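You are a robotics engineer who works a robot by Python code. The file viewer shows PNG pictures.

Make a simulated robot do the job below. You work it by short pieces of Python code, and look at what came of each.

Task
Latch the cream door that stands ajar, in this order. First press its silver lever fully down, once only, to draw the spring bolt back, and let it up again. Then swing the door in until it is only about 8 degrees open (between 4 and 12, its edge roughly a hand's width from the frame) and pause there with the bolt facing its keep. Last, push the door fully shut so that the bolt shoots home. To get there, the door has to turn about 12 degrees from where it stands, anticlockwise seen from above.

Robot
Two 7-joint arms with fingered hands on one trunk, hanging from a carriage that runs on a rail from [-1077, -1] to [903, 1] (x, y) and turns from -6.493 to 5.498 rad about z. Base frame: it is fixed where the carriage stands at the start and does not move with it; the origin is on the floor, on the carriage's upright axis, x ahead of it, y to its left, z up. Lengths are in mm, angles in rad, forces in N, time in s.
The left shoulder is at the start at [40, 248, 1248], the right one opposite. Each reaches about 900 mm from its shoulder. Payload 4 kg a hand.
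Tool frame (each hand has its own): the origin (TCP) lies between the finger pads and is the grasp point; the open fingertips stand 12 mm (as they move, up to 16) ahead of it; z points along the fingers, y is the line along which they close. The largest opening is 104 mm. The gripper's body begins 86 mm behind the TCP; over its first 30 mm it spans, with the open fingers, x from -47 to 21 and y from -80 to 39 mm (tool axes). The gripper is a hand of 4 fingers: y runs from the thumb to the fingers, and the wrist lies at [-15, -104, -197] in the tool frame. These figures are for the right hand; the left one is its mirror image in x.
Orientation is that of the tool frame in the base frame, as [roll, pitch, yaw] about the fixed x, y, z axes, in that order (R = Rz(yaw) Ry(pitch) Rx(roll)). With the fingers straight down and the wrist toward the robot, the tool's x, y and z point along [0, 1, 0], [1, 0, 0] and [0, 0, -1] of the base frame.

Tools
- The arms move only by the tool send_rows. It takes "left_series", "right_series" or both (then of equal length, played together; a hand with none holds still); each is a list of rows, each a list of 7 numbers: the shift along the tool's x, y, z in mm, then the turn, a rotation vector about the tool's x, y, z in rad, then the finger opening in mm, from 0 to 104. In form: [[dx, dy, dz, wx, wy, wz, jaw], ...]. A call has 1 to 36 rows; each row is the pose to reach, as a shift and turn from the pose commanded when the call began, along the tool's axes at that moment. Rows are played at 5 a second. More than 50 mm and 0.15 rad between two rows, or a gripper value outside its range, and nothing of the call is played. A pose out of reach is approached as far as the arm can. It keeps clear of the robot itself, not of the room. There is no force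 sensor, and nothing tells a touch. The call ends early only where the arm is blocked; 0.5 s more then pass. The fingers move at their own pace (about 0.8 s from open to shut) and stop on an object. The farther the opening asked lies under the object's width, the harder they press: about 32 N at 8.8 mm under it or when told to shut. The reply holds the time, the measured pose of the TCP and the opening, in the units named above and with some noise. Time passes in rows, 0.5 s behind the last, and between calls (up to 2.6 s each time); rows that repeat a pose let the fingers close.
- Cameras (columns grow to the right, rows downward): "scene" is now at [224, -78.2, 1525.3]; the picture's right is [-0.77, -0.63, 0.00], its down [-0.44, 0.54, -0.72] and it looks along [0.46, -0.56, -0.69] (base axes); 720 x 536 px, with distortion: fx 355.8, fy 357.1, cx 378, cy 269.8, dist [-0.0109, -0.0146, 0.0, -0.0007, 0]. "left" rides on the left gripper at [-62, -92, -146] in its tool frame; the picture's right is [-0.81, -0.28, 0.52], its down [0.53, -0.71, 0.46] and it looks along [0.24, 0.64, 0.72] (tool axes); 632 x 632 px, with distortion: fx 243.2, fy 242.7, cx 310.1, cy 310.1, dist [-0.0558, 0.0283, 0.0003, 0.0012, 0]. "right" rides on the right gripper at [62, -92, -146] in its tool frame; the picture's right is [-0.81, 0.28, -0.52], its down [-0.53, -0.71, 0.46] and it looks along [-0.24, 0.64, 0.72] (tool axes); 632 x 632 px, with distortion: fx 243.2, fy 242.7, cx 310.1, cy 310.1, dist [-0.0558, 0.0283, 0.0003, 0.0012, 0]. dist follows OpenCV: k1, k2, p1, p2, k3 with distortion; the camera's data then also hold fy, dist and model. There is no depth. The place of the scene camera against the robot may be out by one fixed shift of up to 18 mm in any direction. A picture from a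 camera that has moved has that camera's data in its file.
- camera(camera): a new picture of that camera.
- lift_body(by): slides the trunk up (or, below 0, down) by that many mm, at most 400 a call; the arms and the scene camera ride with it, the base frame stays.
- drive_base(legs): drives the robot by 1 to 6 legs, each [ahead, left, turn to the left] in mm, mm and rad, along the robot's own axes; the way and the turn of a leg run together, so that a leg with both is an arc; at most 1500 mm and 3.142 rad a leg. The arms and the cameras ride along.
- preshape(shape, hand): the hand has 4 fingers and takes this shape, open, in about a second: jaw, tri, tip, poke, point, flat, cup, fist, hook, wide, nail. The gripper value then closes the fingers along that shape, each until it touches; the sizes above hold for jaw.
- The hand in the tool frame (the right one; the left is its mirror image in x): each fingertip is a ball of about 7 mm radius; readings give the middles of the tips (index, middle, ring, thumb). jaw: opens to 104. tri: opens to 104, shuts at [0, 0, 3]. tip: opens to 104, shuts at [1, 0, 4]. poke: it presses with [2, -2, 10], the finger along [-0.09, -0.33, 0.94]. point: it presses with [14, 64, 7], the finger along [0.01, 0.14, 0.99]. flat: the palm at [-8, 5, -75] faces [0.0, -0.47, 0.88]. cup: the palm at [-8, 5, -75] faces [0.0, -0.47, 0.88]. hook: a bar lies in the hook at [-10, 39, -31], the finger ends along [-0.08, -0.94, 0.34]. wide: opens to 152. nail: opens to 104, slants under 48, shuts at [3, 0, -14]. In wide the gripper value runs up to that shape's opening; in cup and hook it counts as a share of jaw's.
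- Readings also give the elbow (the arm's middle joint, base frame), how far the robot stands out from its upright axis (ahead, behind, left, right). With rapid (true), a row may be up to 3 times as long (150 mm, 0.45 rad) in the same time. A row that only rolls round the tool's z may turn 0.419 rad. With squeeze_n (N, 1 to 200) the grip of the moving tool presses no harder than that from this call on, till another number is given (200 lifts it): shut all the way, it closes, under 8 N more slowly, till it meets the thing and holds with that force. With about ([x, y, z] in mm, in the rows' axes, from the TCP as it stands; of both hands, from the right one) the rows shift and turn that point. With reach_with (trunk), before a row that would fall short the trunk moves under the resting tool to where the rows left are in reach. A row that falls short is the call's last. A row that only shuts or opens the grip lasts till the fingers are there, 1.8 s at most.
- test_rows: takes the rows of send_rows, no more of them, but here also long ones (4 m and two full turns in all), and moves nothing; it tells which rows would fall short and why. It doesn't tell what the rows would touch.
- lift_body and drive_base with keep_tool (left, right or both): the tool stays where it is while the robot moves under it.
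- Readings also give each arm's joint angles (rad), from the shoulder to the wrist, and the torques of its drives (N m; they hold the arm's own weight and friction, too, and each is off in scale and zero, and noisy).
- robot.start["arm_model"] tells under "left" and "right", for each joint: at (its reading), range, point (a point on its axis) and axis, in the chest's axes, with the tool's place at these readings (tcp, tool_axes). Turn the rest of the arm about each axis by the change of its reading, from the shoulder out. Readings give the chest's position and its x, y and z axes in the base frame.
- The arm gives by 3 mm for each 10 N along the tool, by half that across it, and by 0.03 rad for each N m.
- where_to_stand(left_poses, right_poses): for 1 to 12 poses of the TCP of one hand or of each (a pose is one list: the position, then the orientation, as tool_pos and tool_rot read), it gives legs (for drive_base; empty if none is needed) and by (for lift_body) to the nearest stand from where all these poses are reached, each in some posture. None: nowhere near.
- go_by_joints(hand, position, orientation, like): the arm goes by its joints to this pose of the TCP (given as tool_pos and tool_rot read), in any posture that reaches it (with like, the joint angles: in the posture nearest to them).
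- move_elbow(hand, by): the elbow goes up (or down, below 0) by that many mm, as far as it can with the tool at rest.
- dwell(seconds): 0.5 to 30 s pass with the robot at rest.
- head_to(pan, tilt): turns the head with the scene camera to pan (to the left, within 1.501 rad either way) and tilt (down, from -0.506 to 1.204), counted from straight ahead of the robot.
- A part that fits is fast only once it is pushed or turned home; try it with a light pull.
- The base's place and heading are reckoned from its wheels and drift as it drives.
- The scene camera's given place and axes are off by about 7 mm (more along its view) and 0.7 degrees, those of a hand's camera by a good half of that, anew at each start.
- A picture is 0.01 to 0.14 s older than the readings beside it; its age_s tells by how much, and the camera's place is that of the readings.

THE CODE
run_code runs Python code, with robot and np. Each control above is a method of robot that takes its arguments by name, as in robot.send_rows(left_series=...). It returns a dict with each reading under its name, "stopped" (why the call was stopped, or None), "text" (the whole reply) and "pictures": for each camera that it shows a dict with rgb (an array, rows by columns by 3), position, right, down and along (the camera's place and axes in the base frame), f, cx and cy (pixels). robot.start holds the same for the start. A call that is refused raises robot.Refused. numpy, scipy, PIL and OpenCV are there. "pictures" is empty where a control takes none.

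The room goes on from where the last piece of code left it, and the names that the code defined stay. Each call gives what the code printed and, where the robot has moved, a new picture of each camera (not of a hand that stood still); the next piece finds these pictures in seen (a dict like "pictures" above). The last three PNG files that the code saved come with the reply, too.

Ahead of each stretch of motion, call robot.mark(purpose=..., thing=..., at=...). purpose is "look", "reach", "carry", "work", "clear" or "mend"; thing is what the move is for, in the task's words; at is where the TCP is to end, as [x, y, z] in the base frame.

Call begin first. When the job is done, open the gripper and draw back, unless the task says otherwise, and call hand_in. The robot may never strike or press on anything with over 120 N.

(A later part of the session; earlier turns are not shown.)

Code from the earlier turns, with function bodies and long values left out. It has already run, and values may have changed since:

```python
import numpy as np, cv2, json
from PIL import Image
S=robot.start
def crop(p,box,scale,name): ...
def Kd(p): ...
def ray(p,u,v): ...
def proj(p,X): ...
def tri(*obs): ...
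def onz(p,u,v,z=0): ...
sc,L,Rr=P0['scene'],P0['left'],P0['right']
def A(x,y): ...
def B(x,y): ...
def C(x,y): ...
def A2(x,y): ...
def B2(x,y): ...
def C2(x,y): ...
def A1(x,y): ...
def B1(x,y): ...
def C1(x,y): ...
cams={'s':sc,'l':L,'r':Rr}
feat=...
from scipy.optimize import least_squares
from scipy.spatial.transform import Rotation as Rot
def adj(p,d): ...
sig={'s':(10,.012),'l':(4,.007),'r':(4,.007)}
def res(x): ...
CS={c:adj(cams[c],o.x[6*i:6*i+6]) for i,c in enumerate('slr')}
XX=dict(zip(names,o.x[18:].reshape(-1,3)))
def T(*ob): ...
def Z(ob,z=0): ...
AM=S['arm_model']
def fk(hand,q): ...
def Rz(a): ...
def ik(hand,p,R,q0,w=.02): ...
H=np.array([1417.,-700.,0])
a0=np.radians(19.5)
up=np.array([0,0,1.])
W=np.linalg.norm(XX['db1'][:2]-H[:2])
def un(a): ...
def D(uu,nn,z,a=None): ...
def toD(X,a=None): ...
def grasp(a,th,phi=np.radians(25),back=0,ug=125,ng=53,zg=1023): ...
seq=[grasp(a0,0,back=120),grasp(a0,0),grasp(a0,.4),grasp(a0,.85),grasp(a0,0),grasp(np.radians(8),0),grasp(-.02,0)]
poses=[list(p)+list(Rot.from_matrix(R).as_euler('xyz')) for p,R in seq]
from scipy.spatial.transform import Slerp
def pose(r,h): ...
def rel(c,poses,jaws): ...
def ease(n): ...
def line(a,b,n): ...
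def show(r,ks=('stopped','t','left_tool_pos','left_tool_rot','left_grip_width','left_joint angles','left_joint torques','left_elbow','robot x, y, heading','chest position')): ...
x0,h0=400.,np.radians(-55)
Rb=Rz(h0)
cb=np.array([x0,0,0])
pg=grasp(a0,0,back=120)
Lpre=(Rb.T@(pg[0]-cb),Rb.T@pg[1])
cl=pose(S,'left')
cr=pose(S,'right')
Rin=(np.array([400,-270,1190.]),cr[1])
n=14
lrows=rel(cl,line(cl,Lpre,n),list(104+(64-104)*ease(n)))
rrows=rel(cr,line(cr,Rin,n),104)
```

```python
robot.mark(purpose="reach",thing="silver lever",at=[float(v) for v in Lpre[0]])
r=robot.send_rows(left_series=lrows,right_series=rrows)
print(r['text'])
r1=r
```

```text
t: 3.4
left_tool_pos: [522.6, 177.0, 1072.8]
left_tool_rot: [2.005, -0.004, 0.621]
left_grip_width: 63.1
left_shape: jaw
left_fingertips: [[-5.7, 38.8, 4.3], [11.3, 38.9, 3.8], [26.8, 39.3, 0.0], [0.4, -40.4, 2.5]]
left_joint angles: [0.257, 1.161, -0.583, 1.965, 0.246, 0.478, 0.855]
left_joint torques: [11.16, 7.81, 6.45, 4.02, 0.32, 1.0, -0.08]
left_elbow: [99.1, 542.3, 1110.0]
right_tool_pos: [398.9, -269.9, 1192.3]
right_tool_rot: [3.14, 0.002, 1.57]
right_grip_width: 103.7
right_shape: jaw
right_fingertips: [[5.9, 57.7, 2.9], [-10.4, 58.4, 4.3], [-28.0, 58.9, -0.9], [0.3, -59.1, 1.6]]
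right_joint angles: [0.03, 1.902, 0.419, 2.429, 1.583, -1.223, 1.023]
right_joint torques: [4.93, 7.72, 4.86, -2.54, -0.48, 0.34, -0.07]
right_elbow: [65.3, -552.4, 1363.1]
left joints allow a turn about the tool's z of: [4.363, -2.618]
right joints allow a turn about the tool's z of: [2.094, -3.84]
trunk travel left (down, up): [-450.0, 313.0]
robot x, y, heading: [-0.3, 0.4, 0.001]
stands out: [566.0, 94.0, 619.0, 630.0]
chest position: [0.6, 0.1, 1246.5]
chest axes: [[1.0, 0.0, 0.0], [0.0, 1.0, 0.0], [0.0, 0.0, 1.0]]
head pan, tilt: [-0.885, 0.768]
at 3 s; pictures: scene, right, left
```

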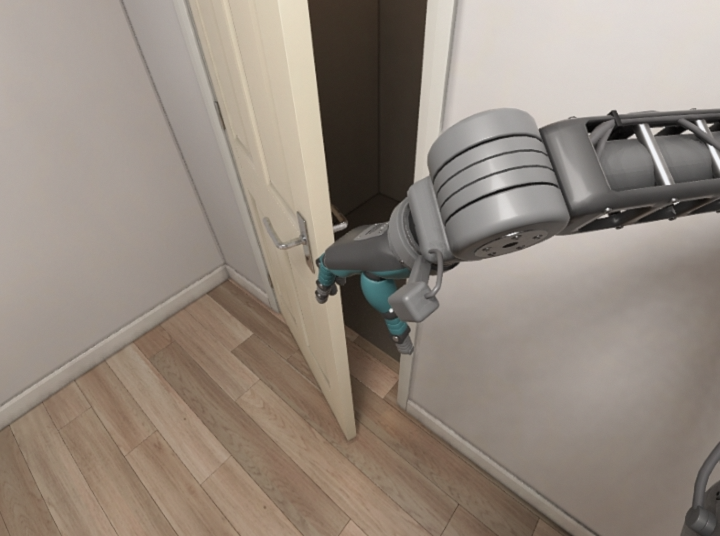

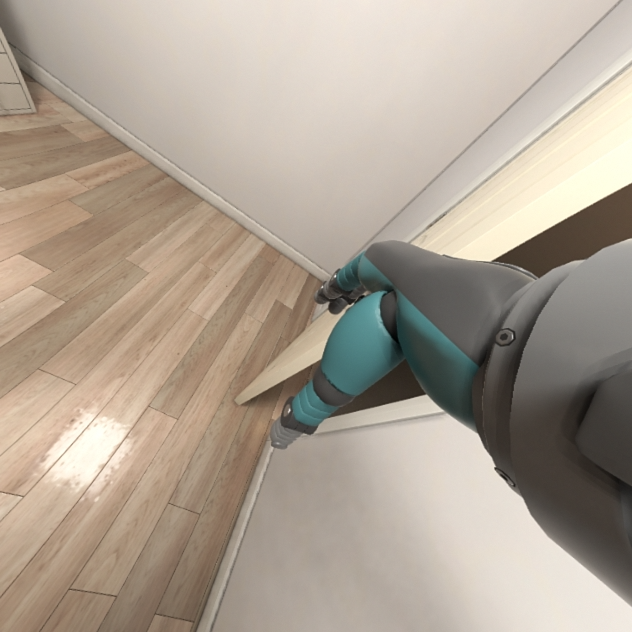

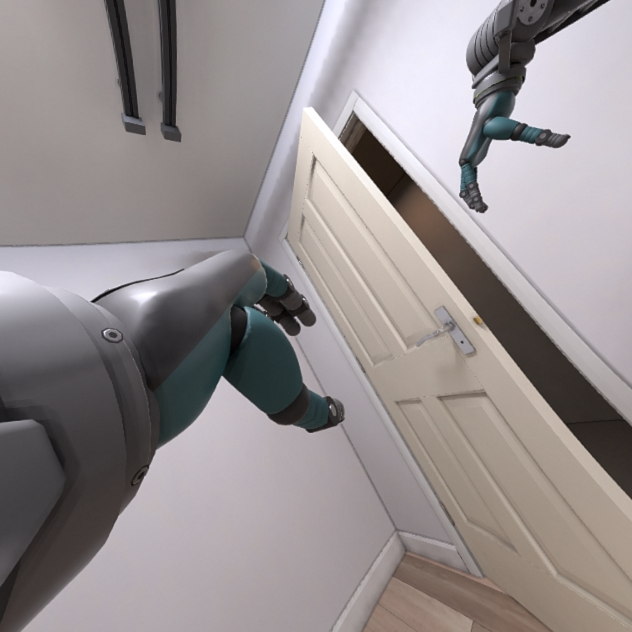

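```python
P1=dict(seen)
def fix(p,c):
    # carry the mount correction of the start over to a later picture
    p0=cams[c];q0=CS[c]
    M0=np.stack([p0['right'],p0['down'],p0['along']],1);M=np.stack([p['right'],p['down'],p['along']],1)
    Mq=np.stack([q0['right'],q0['down'],q0['along']],1)
    q=dict(p);Mn=M@M0.T@Mq
    q['right'],q['down'],q['along']=Mn.T
    q['position']=p['position']+(M@M0.T@(q0['position']-p0['position']))
    return q
def overlay(p,pts,box,scale,name):
    im=Image.fromarray(np.asarray(p['rgb']).astype(np.uint8)).crop(box)
    im=np.array(im.resize((im.width*scale,im.height*scale),Image.BICUBIC))
    for X in pts:
        u,v=proj(p,np.array(X,float))[0]
        cv2.circle(im,(int((u+.5-box[0])*scale),int((v+.5-box[1])*scale)),3,(255,0,0),-1)
    Image.fromarray(im).save(name)
L1=fix(P1['left'],'l')
XX['elbow']=T(A1(287,537),B1(380,555))[0]
overlay(L1,[XX[k] for k in('tip','hub','ptf','pbn','pbf','key','bolt','elbow')],(400,285,500,375),10,'a.png')
```

```text
at 3 s; pictures: a.png
```

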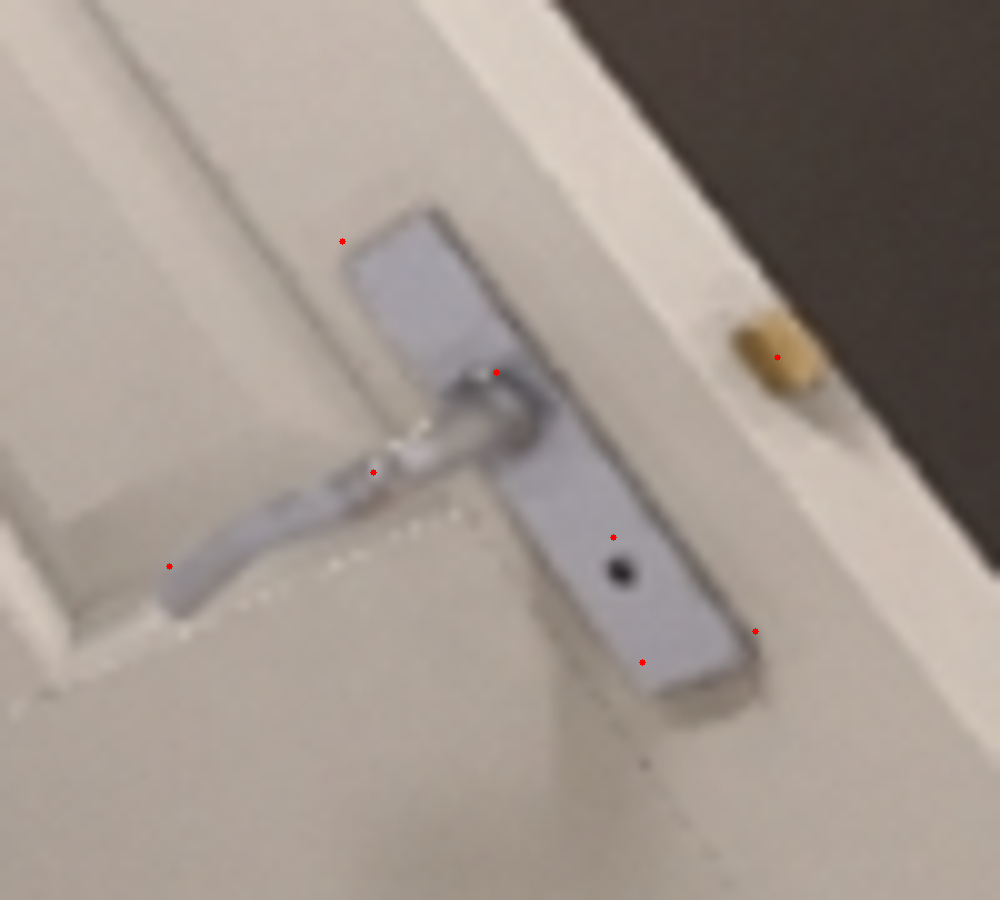

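```python
def E1(x,y):return ('m',400+x/10-.5,285+y/10-.5)
feat['tip']=([A1(183,343),B1(195,283),E1(172,603)],None)
feat['hub']=([A1(447,490),B1(722,477),E1(500,412)],None)
feat['ptf'][0].append(E1(343,262));feat['pbn'][0].append(E1(752,662));feat['pbf'][0].append(E1(650,694))
feat['key'][0].append(E1(620,570));feat['bolt'][0].append(E1(780,355))
feat['hingeLow'][0].append(('m',447.5,514))
feat['corner'][0].append(('m',405.5,550.5))
views={'s':('s',sc),'l':('l',L),'r':('r',Rr),'m':('l',P1['left'])}
def adjm(p,d):
    # correction d given in the camera's own axes
    M=np.stack([p['right'],p['down'],p['along']],1)
    return adj(p,np.r_[M@d[:3],M@d[3:]])
def bundle(views,feat,extra={}):
    names=list(feat);vn=list(views)
    X0=np.array([tri(*[(views[c][1],u,v) for c,u,v in feat[k][0]])[0] for k in names])
    n0=18+6*len(vn)
    def cs_(x):return {v:adjm(views[v][1],x[6*'slr'.index(views[v][0]):][:6]+x[18+6*j:24+6*j]) for j,v in enumerate(vn)}
    def res(x):
        cs=cs_(x);X=x[n0:].reshape(-1,3);r=[]
        for i,c in enumerate('slr'):r+=list(x[6*i:6*i+3]/sig[c][0])+list(x[6*i+3:6*i+6]/sig[c][1])
        for j,v in enumerate(vn):
            s=extra.get(v,(1,.002));r+=list(x[18+6*j:21+6*j]/s[0])+list(x[21+6*j:24+6*j]/s[1])
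        for k,Xk in zip(names,X):
            for c,u,v in feat[k][0]:r+=list((proj(cs[c],Xk)[0]-[u,v])/0.5)
            if feat[k][1] is not None:r.append(Xk[2]-feat[k][1])
        return np.array(r)
    o=least_squares(res,np.r_[np.zeros(n0),X0.ravel()],loss='soft_l1',x_scale='jac')
    return o,cs_(o.x),dict(zip(names,o.x[n0:].reshape(-1,3)))
o,CV,XX=bundle(views,feat)
print(o.cost)
for i,c in enumerate('slr'):print(c,o.x[6*i:6*i+3].round(1),np.degrees(o.x[6*i+3:6*i+6]).round(2))
MC={c:o.x[6*i:6*i+6] for i,c in enumerate('slr')}
for k in XX:print(k,XX[k].round(1),toD(XX[k]),[(proj(CV[c],XX[k])[0]-[u,v]).round(1).tolist() for c,u,v in feat[k][0]])
```

```text
13.099296133452196
s [ 1.6  5.2 14.6] [-0.11  0.23  0.16]
l [-1.6 -4.3  1.4] [-0.16 -0.05 -0.03]
r [ 1.   1.6 -1.7] [-0.06  0.15  0.03]
f1 [1411.1 -524.4   -0. ] [723.8 163.6  -0. ] [[-0.2, -0.1], [0.2, 0.1]]
f2 [1412.  -390.4    0. ] [680.  290.2   0. ] [[0.2, -0.1], [-0.3, 0.2]]
f3 [ 1.1787e+03 -3.8200e+02  1.0000e-01] [4.572e+02 2.202e+02 1.000e-01] [[-0.3, 0.4], [0.1, -0.3], [0.3, 0.3]]
f4 [ 1.1783e+03 -2.5360e+02 -1.0000e-01] [ 4.140e+02  3.411e+02 -1.000e-01] [[0.1, -0.0], [0.2, 0.1], [-0.0, -0.7]]
f5 [ 677.6 -674.5    0. ] [  82.5 -222.7    0. ] [[-0.3, 0.3], [0.1, -0.1], [0.1, 0.0]]
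f9 [1160.9 -531.6   -0. ] [490.4  73.2  -0. ] [[-0.1, -0.1], [0.1, 0.2]]
f10 [ 985.2 -814.7    0. ] [ 419.3 -252.3    0. ] [[0.2, 0.2], [0.2, -0.4]]
f11 [ 984.9 -862.3   -0. ] [ 434.9 -297.2   -0. ] [[-0.0, -0.0], [-0.0, 0.1]]
corner [ 1.8518e+03 -6.7700e+02  1.0000e-01] [1.1901e+03 1.6690e+02 1.0000e-01] [[-0.0, 0.1], [-0.2, -0.5], [0.2, 0.1]]
db1 [ 674.3 -440.7    3.7] [ 1.4 -3.5  3.7] [[0.0, 0.1], [0.1, -0.1], [0.0, -0.1]]
db2 [ 658.4 -475.5   18. ] [ -2.  -41.6  18. ] [[0.2, -1.2], [-0.5, 0.0], [-0.5, 0.6]]
tip [ 862.3 -449.7 1015.7] [ 181.5   50.8 1015.7] [[0.0, 0.3], [0.0, -0.2], [-0.1, -0.0]]
hub [ 729.8 -449.5 1021.6] [  56.6    6.7 1021.6] [[0.3, -0.0], [-0.4, -0.1], [0.5, -0.5]]
ptf [ 749.3 -457.8 1080.4] [  77.8    5.4 1080.4] [[-0.4, -0.1], [0.2, 0.1], [-0.1, 0.4]]
pbn [ 712.6 -447.1  930.2] [ 39.6   3.3 930.2] [[-0.2, -0.1], [-0.1, -0.1], [0.5, -0.1]]
pbf [ 751.4 -460.6  930.6] [ 80.6   3.5 930.6] [[0.1, 0.2], [0.1, -0.0], [-0.3, 0.1]]
key [ 731.  -449.6  966.9] [ 57.8   7.1 966.9] [[0.2, -0.1], [-0.0, 0.1], [-0.2, 0.0]]
bolt [ 660.1 -452.3 1000.2] [  -8.2  -19.2 1000.2] [[-0.0, 0.0], [0.0, 0.1], [-0.0, -0.0]]
hingeLow [1420.  -705.8  233.6] [792.7  -4.4 233.6] [[0.2, -0.2], [0.1, 0.4], [-0.3, 0.1]]
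at 3 s; pictures: none, as the robot has not moved
```

```python
robot.mark(purpose="reach",thing="silver lever",at=[float(v) for v in pg[0]])
th=-h0;s=405*(th/2)/np.sin(th/2)
r=robot.drive_base(legs=[[float(s*np.cos(th/2)),float(s*np.sin(th/2)),float(h0)]])
print(r['text'])
r2=r
```

```text
t: 6.3
left_tool_pos: [836.9, -327.8, 1072.9]
left_tool_rot: [2.005, -0.003, -0.34]
left_grip_width: 63.1
left_shape: jaw
left_fingertips: [[-5.7, 38.8, 4.3], [11.3, 38.9, 3.8], [26.8, 39.3, 0.0], [0.4, -40.4, 2.5]]
left_joint angles: [0.258, 1.161, -0.583, 1.967, 0.246, 0.476, 0.857]
left_joint torques: [9.98, 7.46, 7.07, 3.58, 0.45, 1.05, -0.14]
left_elbow: [892.9, 225.0, 1116.0]
right_tool_pos: [400.1, -482.1, 1191.4]
right_tool_rot: [-3.139, 0.0, 0.61]
right_grip_width: 103.7
right_shape: jaw
right_fingertips: [[5.9, 57.7, 2.9], [-10.4, 58.4, 4.3], [-28.0, 58.9, -0.9], [0.3, -59.1, 1.6]]
right_joint angles: [0.028, 1.904, 0.421, 2.428, 1.583, -1.222, 1.021]
right_joint torques: [4.43, 8.61, 4.85, -2.64, -0.37, 0.38, -0.01]
right_elbow: [-23.0, -366.4, 1366.4]
trunk travel left (down, up): [-449.0, 314.0]
robot x, y, heading: [392.9, 3.3, -0.958]
stands out: [566.0, 94.0, 619.0, 630.0]
chest position: [391.1, 0.6, 1246.0]
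chest axes: [[0.5727, -0.8198, 0.0001], [0.8198, 0.5727, -0.0003], [0.0002, 0.0002, 1.0]]
head pan, tilt: [-0.885, 0.768]
at 6 s; pictures: scene, right, left
```

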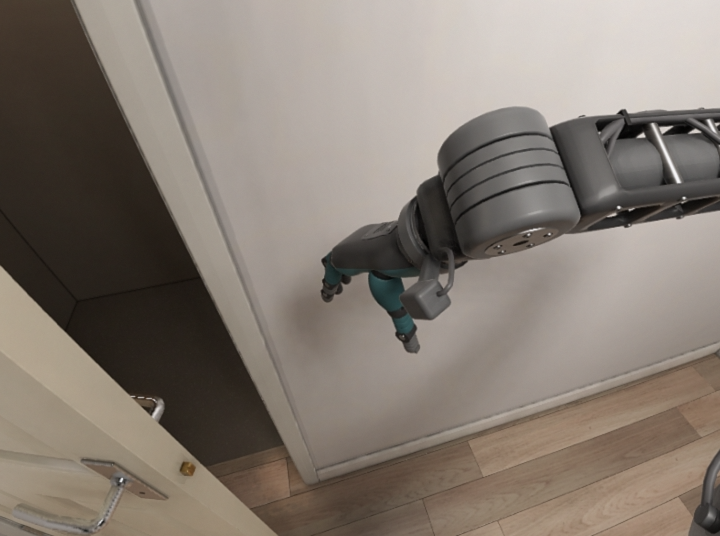

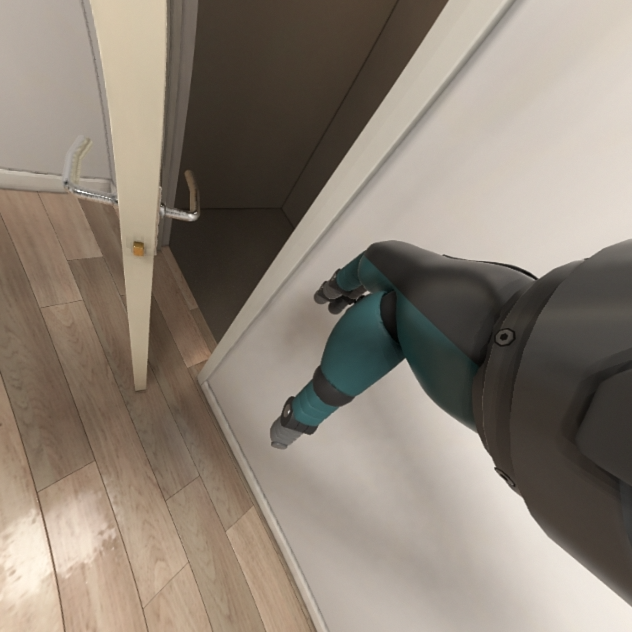

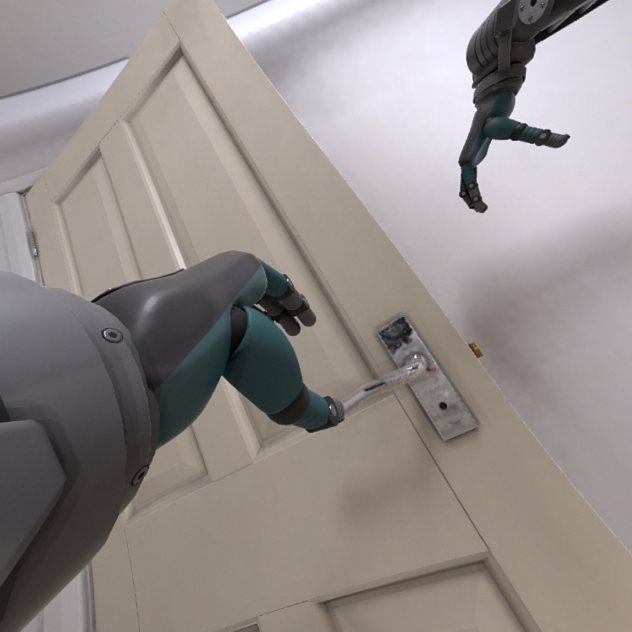

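```python
P2a=dict(seen)
robot.mark(purpose="look",thing="silver lever and spring bolt",at=[float(v) for v in r2['left_tool_pos']])
r=robot.head_to(pan=-0.05,tilt=0.95)
r3=r
P2={c:robot.camera(camera=c)['pictures'][c] for c in('scene','left','right')}
S2,L2,R2=adjm(P2['scene'],MC['s']),adjm(P2['left'],MC['l']),adjm(P2['right'],MC['r'])
keys=[XX[k] for k in('tip','hub','ptf','pbn','pbf','key','bolt')]
c=proj(S2,XX['hub'])[0].astype(int);print(c);bs=(int(c[0]-100),int(c[1]-70),int(c[0]+80),int(c[1]+70));print(bs)
overlay(S2,keys,bs,6,'a.png')
overlay(L2,keys,(320,300,500,450),6,'b.png')
overlay(R2,keys,(50,120,220,270),6,'c.png')
```

```text
[350 283]
(250, 213, 430, 353)
at 8 s; pictures: scene, a.png, b.png, c.png
```

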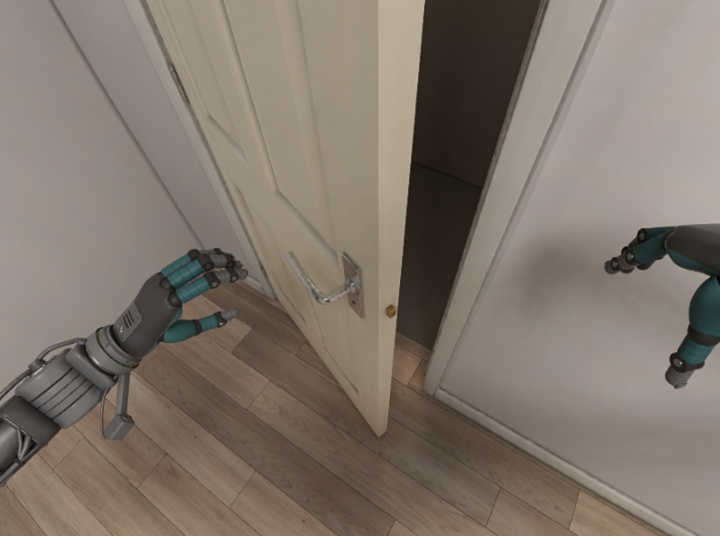

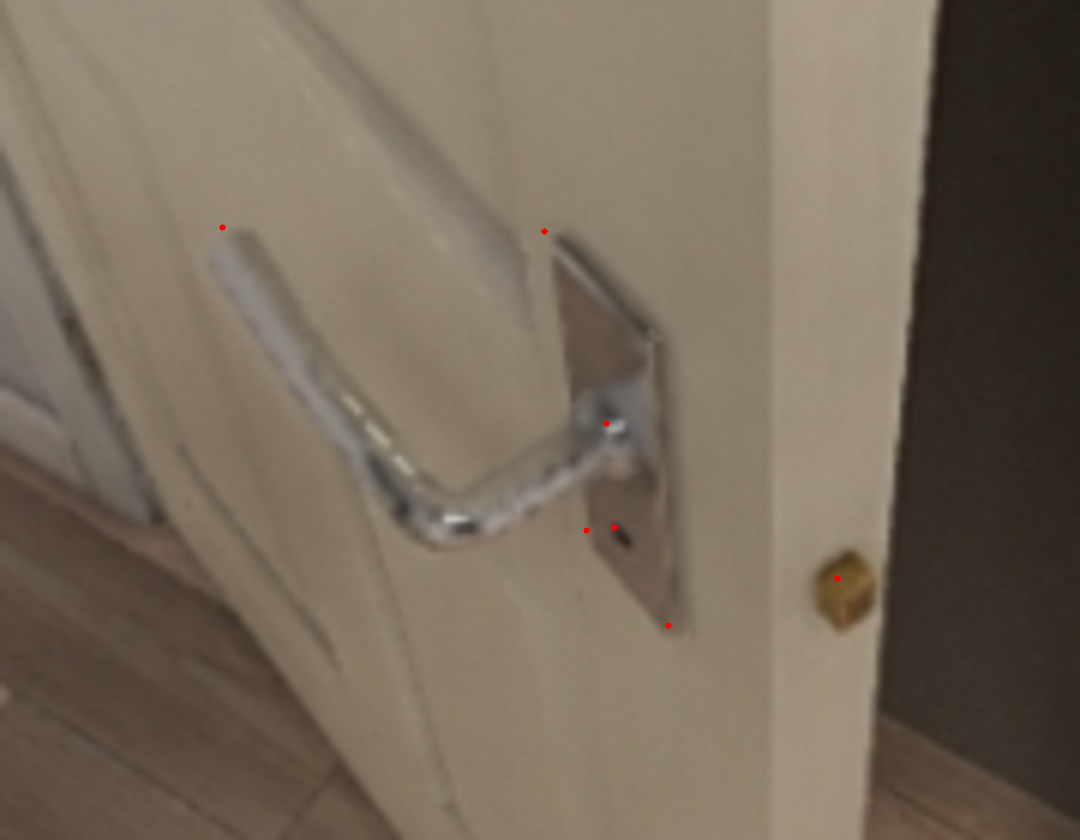

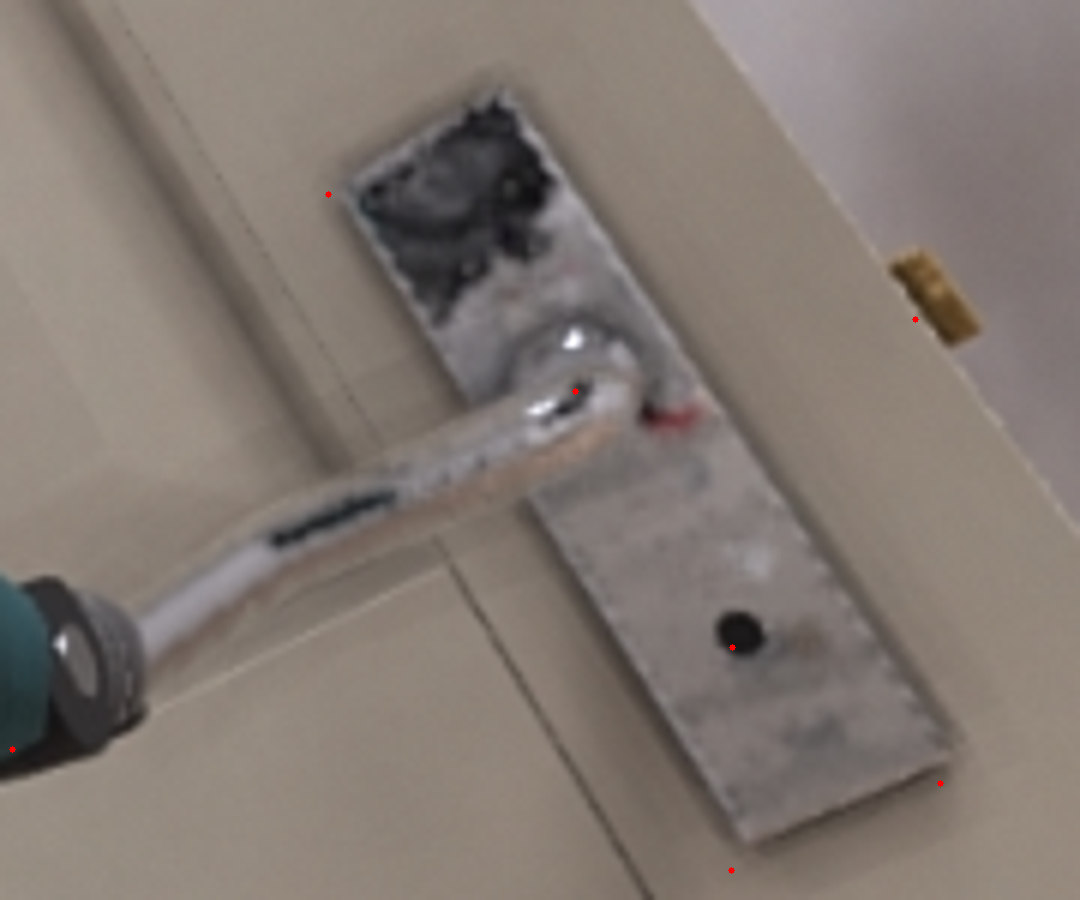

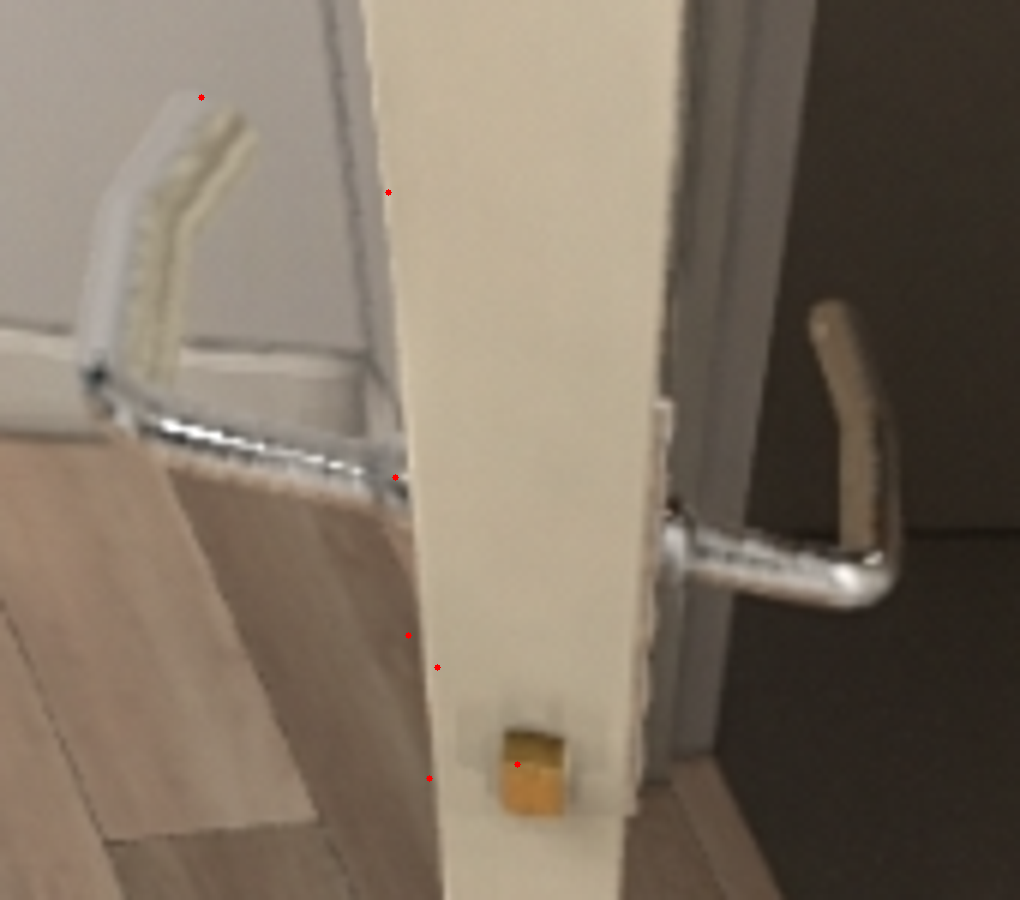

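```python
def A3(x,y):return ('s2',250+x/6-.5,213+y/6-.5)
def B3(x,y):return ('l2',320+x/6-.5,300+y/6-.5)
def C3(x,y):return ('r2',50+x/6-.5,120+y/6-.5)
views.update({'s2':('s',P2['scene']),'l2':('l',P2['left']),'r2':('r',P2['right'])})
feat['tip'][0].extend([A3(228,240),C3(215,108)])
feat['ptf'][0].extend([A3(553,241),B3(342,190)])
feat['pbn'][0].extend([A3(675,630),B3(950,763)])
feat['pbf'][0].extend([A3(593,547),B3(750,845)])
feat['key'][0].extend([A3(622,535),B3(740,633)])
feat['bolt'][0].extend([A3(843,590),C3(534,772)])
feat['ptn']=([A3(653,343),B3(503,88),E1(425,208),A1(455,370)],None)
feat['db1'][0].extend([('s2',378.5,437),('r2',134.5,390)])
feat['f5'][0].extend([('s2',407.5,386.5)])
old=('s','l','r','m')
def bundle2(views,feat):
    names=list(feat);vn=list(views)
    X0=np.array([tri(*[(views[c][1],u,v) for c,u,v in feat[k][0]])[0] for k in names])
    n0=21+6*len(vn)
    def cs_(x):
        out={}
        for j,v in enumerate(vn):
            p=adjm(views[v][1],x[6*'slr'.index(views[v][0]):][:6]+x[21+6*j:27+6*j])
            if v in old:
                Q=Rz(x[20]);p=adj(p,np.r_[Q@p['position']-p['position']+[x[18],x[19],0],0,0,x[20]])
            out[v]=p
        return out
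    def res(x):
        cs=cs_(x);X=x[n0:].reshape(-1,3);r=[x[18]/8,x[19]/5,x[20]/.015]
        for i,c in enumerate('slr'):r+=list(x[6*i:6*i+3]/sig[c][0])+list(x[6*i+3:6*i+6]/sig[c][1])
        for j,v in enumerate(vn):r+=list(x[21+6*j:24+6*j]/1.)+list(x[24+6*j:27+6*j]/.0025)
        for k,Xk in zip(names,X):
            for c,u,v in feat[k][0]:r+=list((proj(cs[c],Xk)[0]-[u,v])/0.5)
            if feat[k][1] is not None:r.append(Xk[2]-feat[k][1])
        return np.array(r)
    o=least_squares(res,np.r_[np.zeros(n0),X0.ravel()],loss='soft_l1',x_scale='jac',max_nfev=30)
    return o,cs_(o.x),dict(zip(names,o.x[n0:].reshape(-1,3)))
o,CV,XX=bundle2(views,feat)
print(o.cost,o.x[18:21])
for i,c in enumerate('slr'):print(c,o.x[6*i:6*i+3].round(1),np.degrees(o.x[6*i+3:6*i+6]).round(2))
MC={c:o.x[6*i:6*i+6] for i,c in enumerate('slr')}
for k in XX:
    if k[0]!='f' or k=='f5':print(k,XX[k].round(1),[(proj(CV[c],XX[k])[0]-[u,v]).round(1).tolist() for c,u,v in feat[k][0]])
H=np.r_[XX['hingeLow'][:2],0];W=np.linalg.norm(XX['db1'][:2]-H[:2]);a0=np.arctan2(XX['db1'][1]-H[1],H[0]-XX['db1'][0])
print(H,W,np.degrees(a0))
for k in('tip','hub','ptf','ptn','pbn','pbf','key','bolt','db2'):print(k,toD(XX[k]))
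for nm,pts in(('scene',[A3(228,243),A3(300,360),A3(355,440),A3(400,495),A3(445,527),A3(520,490),A3(610,432)]),('right',[C3(215,112),C3(145,205),C3(130,290),C3(125,380),C3(140,420),C3(250,450),C3(390,475)])):
    print(nm,[toD(onz(CV[c],u,v,XX['hub'][2])).tolist() for c,u,v in pts])
```

```text
21.044684756140533 [-3.05812149e+00  4.30898538e-01 -4.69120536e-05]
s [ 5.4  4.2 12.1] [-0.15  0.11  0.23]
l [-1.6 -4.2 -1.6] [-0.17 -0.06  0.05]
r [ 1.4  5.1 -3.3] [0.03 0.13 0.13]
f5 [ 671.4 -672.     0. ] [[-0.2, 0.4], [0.2, 0.1], [-0.0, 0.1], [-0.3, -0.5]]
corner [ 1.8471e+03 -6.7480e+02  1.0000e-01] [[0.0, 0.1], [-0.2, -0.6], [0.2, 0.1]]
db1 [ 669.1 -439.1    3.1] [[0.0, 0.0], [0.1, -0.2], [0.0, -0.1], [-0.1, 0.5], [0.2, -0.2]]
db2 [ 653.  -473.7   17.5] [[0.2, -1.3], [-0.5, 0.0], [-0.6, 0.6]]
tip [ 858.3 -450.2 1015.3] [[-0.1, 0.4], [-0.1, -0.0], [-0.3, -0.1], [0.2, -0.1], [0.1, -0.0]]
hub [ 725.7 -450.9 1020.8] [[0.4, 0.0], [-0.4, -0.2], [0.4, -0.6]]
ptf [ 745.8 -460.  1079. ] [[-0.2, 0.1], [0.3, 0.1], [0.0, 0.6], [-0.1, 0.1], [-0.2, -0.1]]
pbn [ 708.4 -448.2  929.3] [[-0.1, -0.1], [-0.1, -0.2], [0.4, -0.3], [0.1, 0.7], [-0.2, 0.1]]
pbf [ 746.1 -460.2  930.4] [[-0.0, 0.5], [0.0, 0.4], [-0.3, -0.3], [0.1, -0.5], [-0.1, 0.0]]
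key [ 727.4 -451.3  965.5] [[0.2, -0.1], [0.0, -0.1], [-0.3, 0.1], [-0.1, 0.0], [0.2, 0.0]]
bolt [ 655.8 -453.6  998.9] [[-0.0, 0.2], [0.3, -0.0], [-0.1, 0.0], [0.1, -0.2], [-0.2, 0.1]]
hingeLow [1415.9 -704.7  232.4] [[0.2, -0.2], [0.1, 0.4], [-0.3, 0.1]]
ptn [ 707.2 -447.  1079.9] [[-0.0, -0.0], [0.2, 0.0], [0.4, 0.2], [-0.3, -0.9]]
[1415.949868   -704.70079103    0.        ] 792.6577969751885 19.57629018749173
tip [ 181.9   53.  1015.3]
hub [  57.3    7.9 1020.8]
ptf [  79.2    6.  1079. ]
ptn [  38.6    5.3 1079.9]
pbn [ 40.1   4.6 929.3]
pbf [ 79.6   5.9 930.4]
key [ 59.    8.  965.5]
bolt [ -7.7 -18.1 998.9]
db2 [ -3.6 -38.   17.5]
scene [[176.6, 55.1, 1020.8], [129.3, 60.3, 1020.8], [98.2, 62.4, 1020.8], [76.4, 62.3, 1020.8], [61.1, 58.6, 1020.8], [58.2, 37.2, 1020.8], [58.0, 8.3, 1020.8]]
right [[172.4, 51.5, 1020.8], [129.7, 60.2, 1020.8], [99.3, 60.0, 1020.8], [70.1, 58.1, 1020.8], [58.8, 54.9, 1020.8], [57.3, 37.0, 1020.8], [59.3, 12.2, 1020.8]]
at 8 s; pictures: none, as the robot has not moved
```

```python
def onn(p,u,v,nn,a=None):
    uu,n=un(a0 if a is None else a);o,r=ray(p,u,v);return o+r*((nn-(o-H)@n)/(r@n))
print([toD(onn(CV['l2'],*B3(x,y)[1:],nn)).tolist() for x,y,nn in[(150,640,56),(260,555,60),(330,515,61),(450,465,61),(590,405,57)]])
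US,ZS=59.,1020.
def grasp(a,th,phi=np.radians(25),back=0,ug=130,ng=54,zg=1017):
    u,n=un(a);z=-n*np.cos(phi)-up*np.sin(phi);y=-n*np.sin(phi)+up*np.cos(phi)
    R=np.stack([u,y,z],1);p=D(ug,ng,zg,a)-back*z;c=D(US,0,ZS,a)
    Q=Rot.from_rotvec(n*th).as_matrix()
    return c+Q@(p-c),Q@R
cmd=pose(r3,'left')
G=grasp(a0,0);print(G[0],cmd[0])
rows=rel(cmd,line(cmd,G,7),list(64+(48-64)*ease(7)))
print(robot.test_rows(left_series=rel(cmd,[G,grasp(a0,.3),grasp(a0,.6),grasp(a0,.9),grasp(a0,.45),G,grasp(.25,0),grasp(.14,0),grasp(-.02,0)],40))['text'])
```

```text
[[150.6, 56.0, 1020.8], [122.8, 60.0, 1025.6], [107.7, 61.0, 1026.2], [84.7, 61.0, 1024.3], [59.0, 57.0, 1021.8]]
[ 809.68955057 -431.79094618 1017.        ] [ 837.4 -327.7 1072.9]
every row is in reach
left fingertips at the last pose, as now bent (base frame): [[746.0, -683.0, 1051.0], [763.0, -683.0, 1051.0], [779.0, -679.0, 1053.0], [751.0, -649.0, 980.0]]
at 8 s; pictures: scene
```

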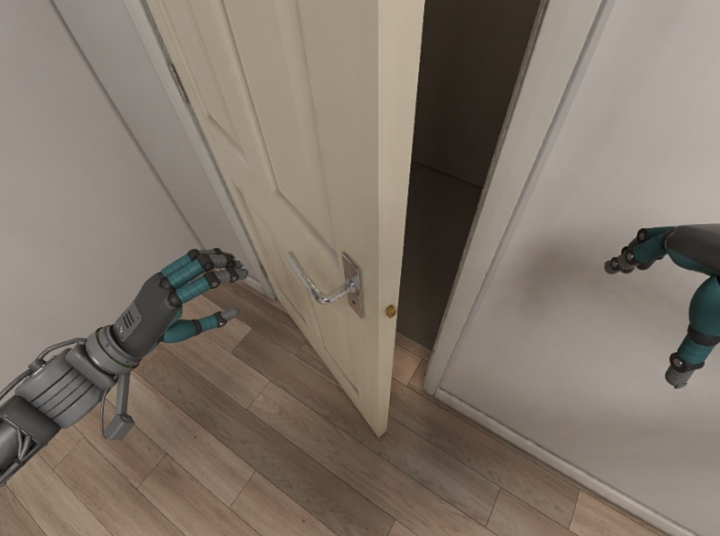

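```python
GP=dict(ug=127,ng=55,zg=1022)
G=grasp(a0,0,**GP)
rows=rel(cmd,line(cmd,G,7),list(64+(48-64)*ease(7)))
robot.mark(purpose="reach",thing="silver lever",at=[float(v) for v in G[0]])
r=robot.send_rows(left_series=rows);show(r);cmd=G;r4=r
print(G[0],Rot.from_matrix(G[1]).as_euler('xyz'))
def snap(pts=(),bs=(250,213,430,353),bl=(220,220,500,460),br=(40,110,230,280)):
    P={c:robot.camera(camera=c)['pictures'][c] for c in('scene','left','right')}
    Q={c[0]:adjm(P[c],MC[c[0]]) for c in P}
    overlay(Q['s'],pts,bs,6,'a.png');overlay(Q['l'],pts,bl,4,'b.png');overlay(Q['r'],pts,br,5,'c.png')
    return Q
Q4=snap([D(127,60,1024.5),D(59,57,1021),XX['tip'],XX['key'],XX['bolt']])
```

```text
stopped None
t 9.7
left_tool_pos [807.2, -427.9, 1021.3]
left_tool_rot [2.005, -0.003, -0.342]
left_grip_width 48.0
left_joint angles [0.52, 0.826, -0.834, 1.696, 0.073, 0.419, 0.871]
left_joint torques [13.6, 4.78, 6.63, 4.74, 0.41, 0.99, -0.1]
left_elbow [878.0, 126.8, 1051.3]
robot x, y, heading [393.3, 3.3, -0.958]
chest position [391.2, 1.3, 1246.6]
[ 807.19802372 -429.84356488 1022.        ] [ 2.00712864e+00  2.22044605e-16 -3.41670719e-01]
at 10 s; pictures: scene, left, a.png, b.png, c.png
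```

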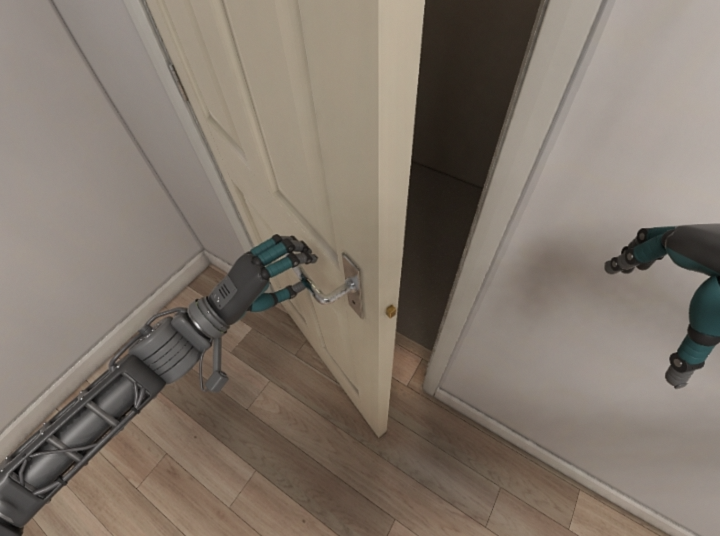

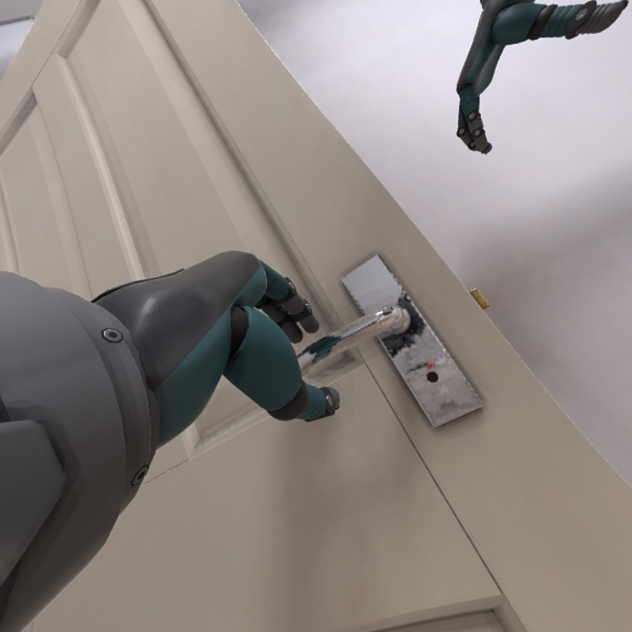

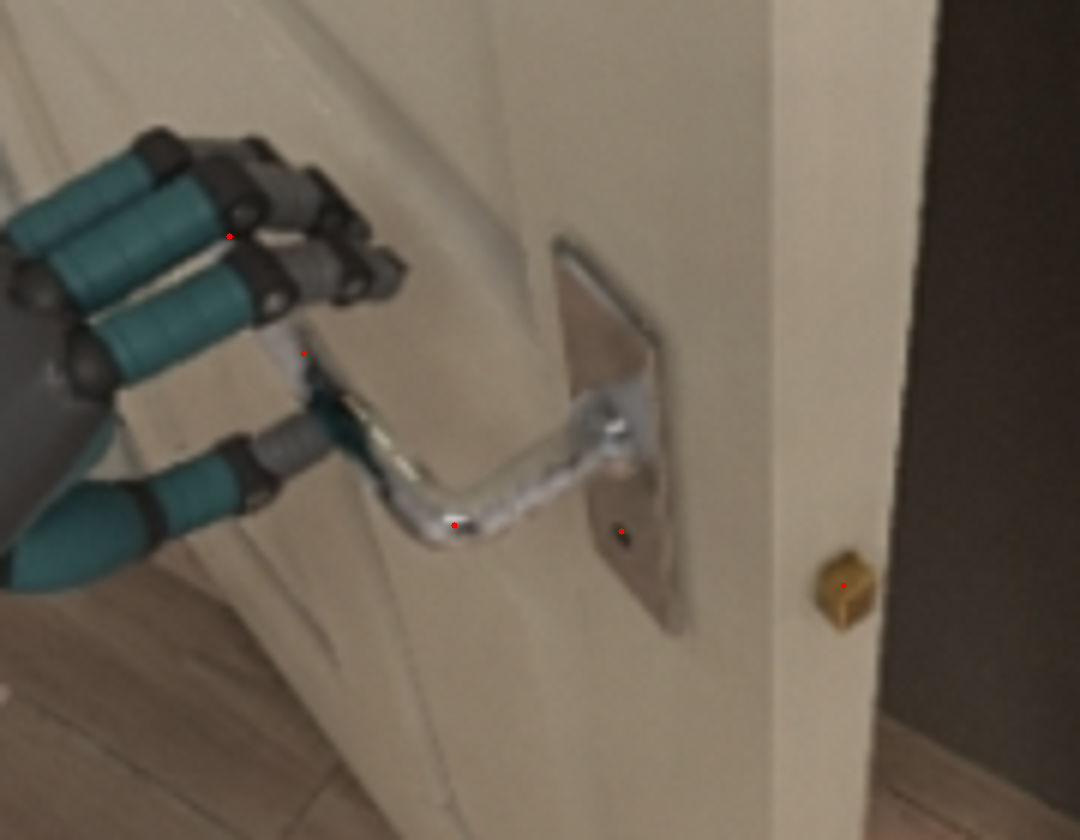

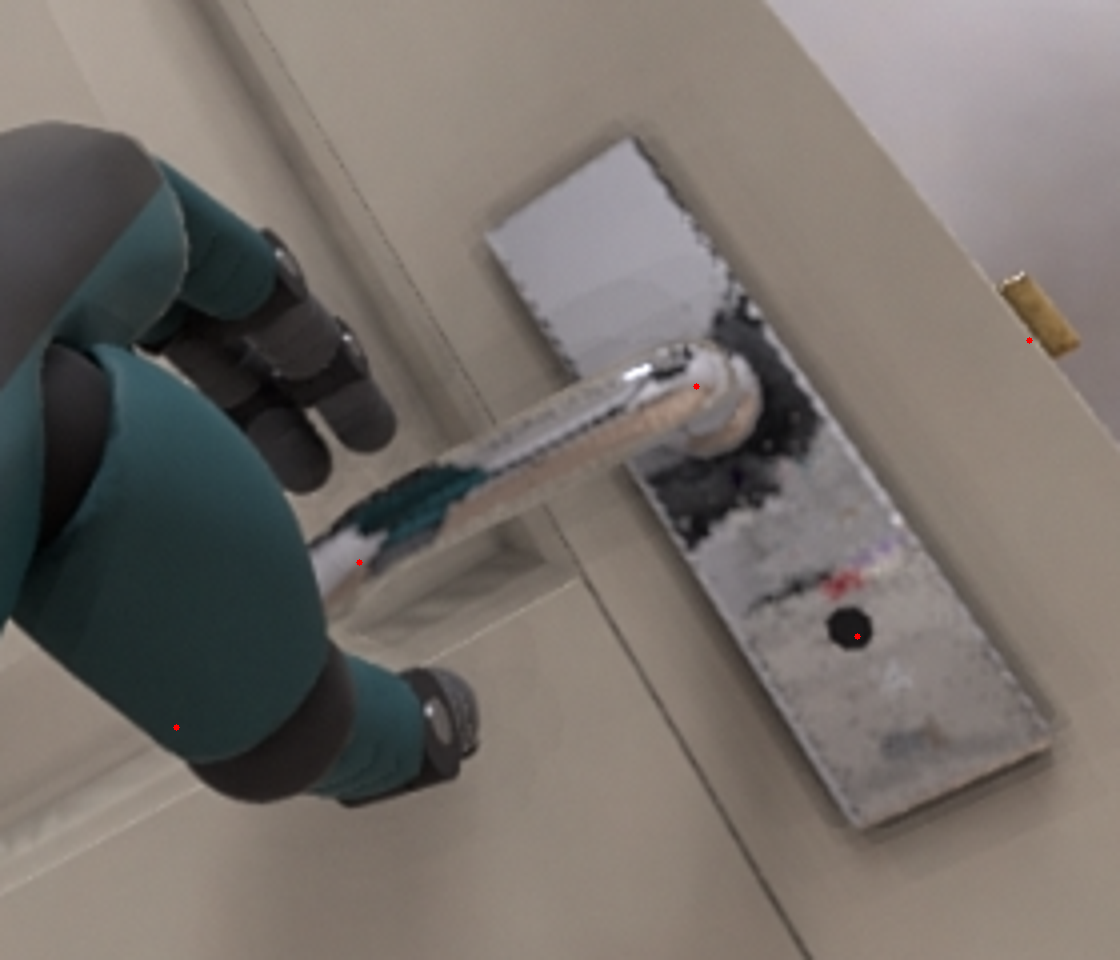

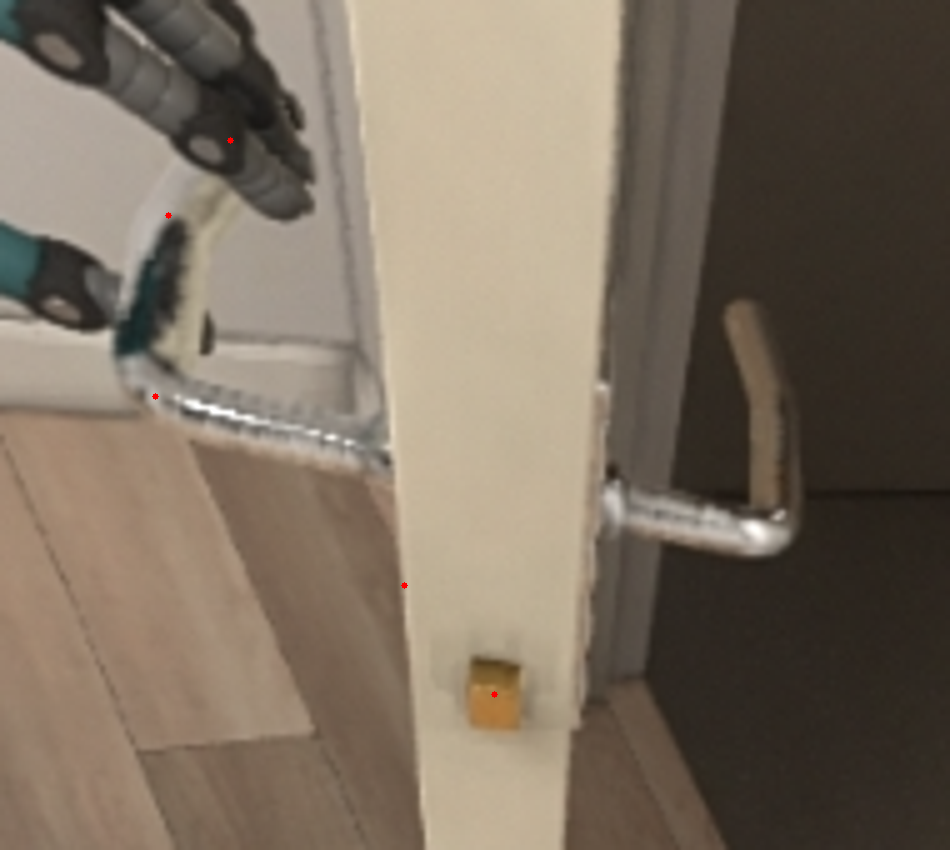

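```python
GP=dict(ug=127,ng=53,zg=1022)
G=grasp(a0,0,**GP)
robot.mark(purpose="reach",thing="silver lever",at=[float(v) for v in G[0]])
r=robot.send_rows(left_series=rel(cmd,[G]*4,[32,16,0,0]));show(r);print(r['left_fingertips']);cmd=G;r5=r
Q5=snap([XX['key'],XX['bolt']])
```

```text
stopped None
t 11.9
left_tool_pos [804.1, -429.8, 1018.1]
left_tool_rot [2.004, -0.001, -0.341]
left_grip_width 7.0
left_joint angles [0.517, 0.813, -0.834, 1.684, 0.072, 0.424, 0.864]
left_joint torques [23.69, 2.89, 12.52, 10.05, 1.78, 4.2, 0.1]
left_elbow [876.7, 124.7, 1045.8]
robot x, y, heading [393.2, 3.3, -0.958]
chest position [391.3, 1.6, 1245.3]
[[-4.2, 1.9, 0.5], [10.4, 3.0, 0.0], [26.9, 6.9, -1.4], [-0.1, -7.6, 0.2]]
at 12 s; pictures: scene, left, a.png, b.png, c.png
```

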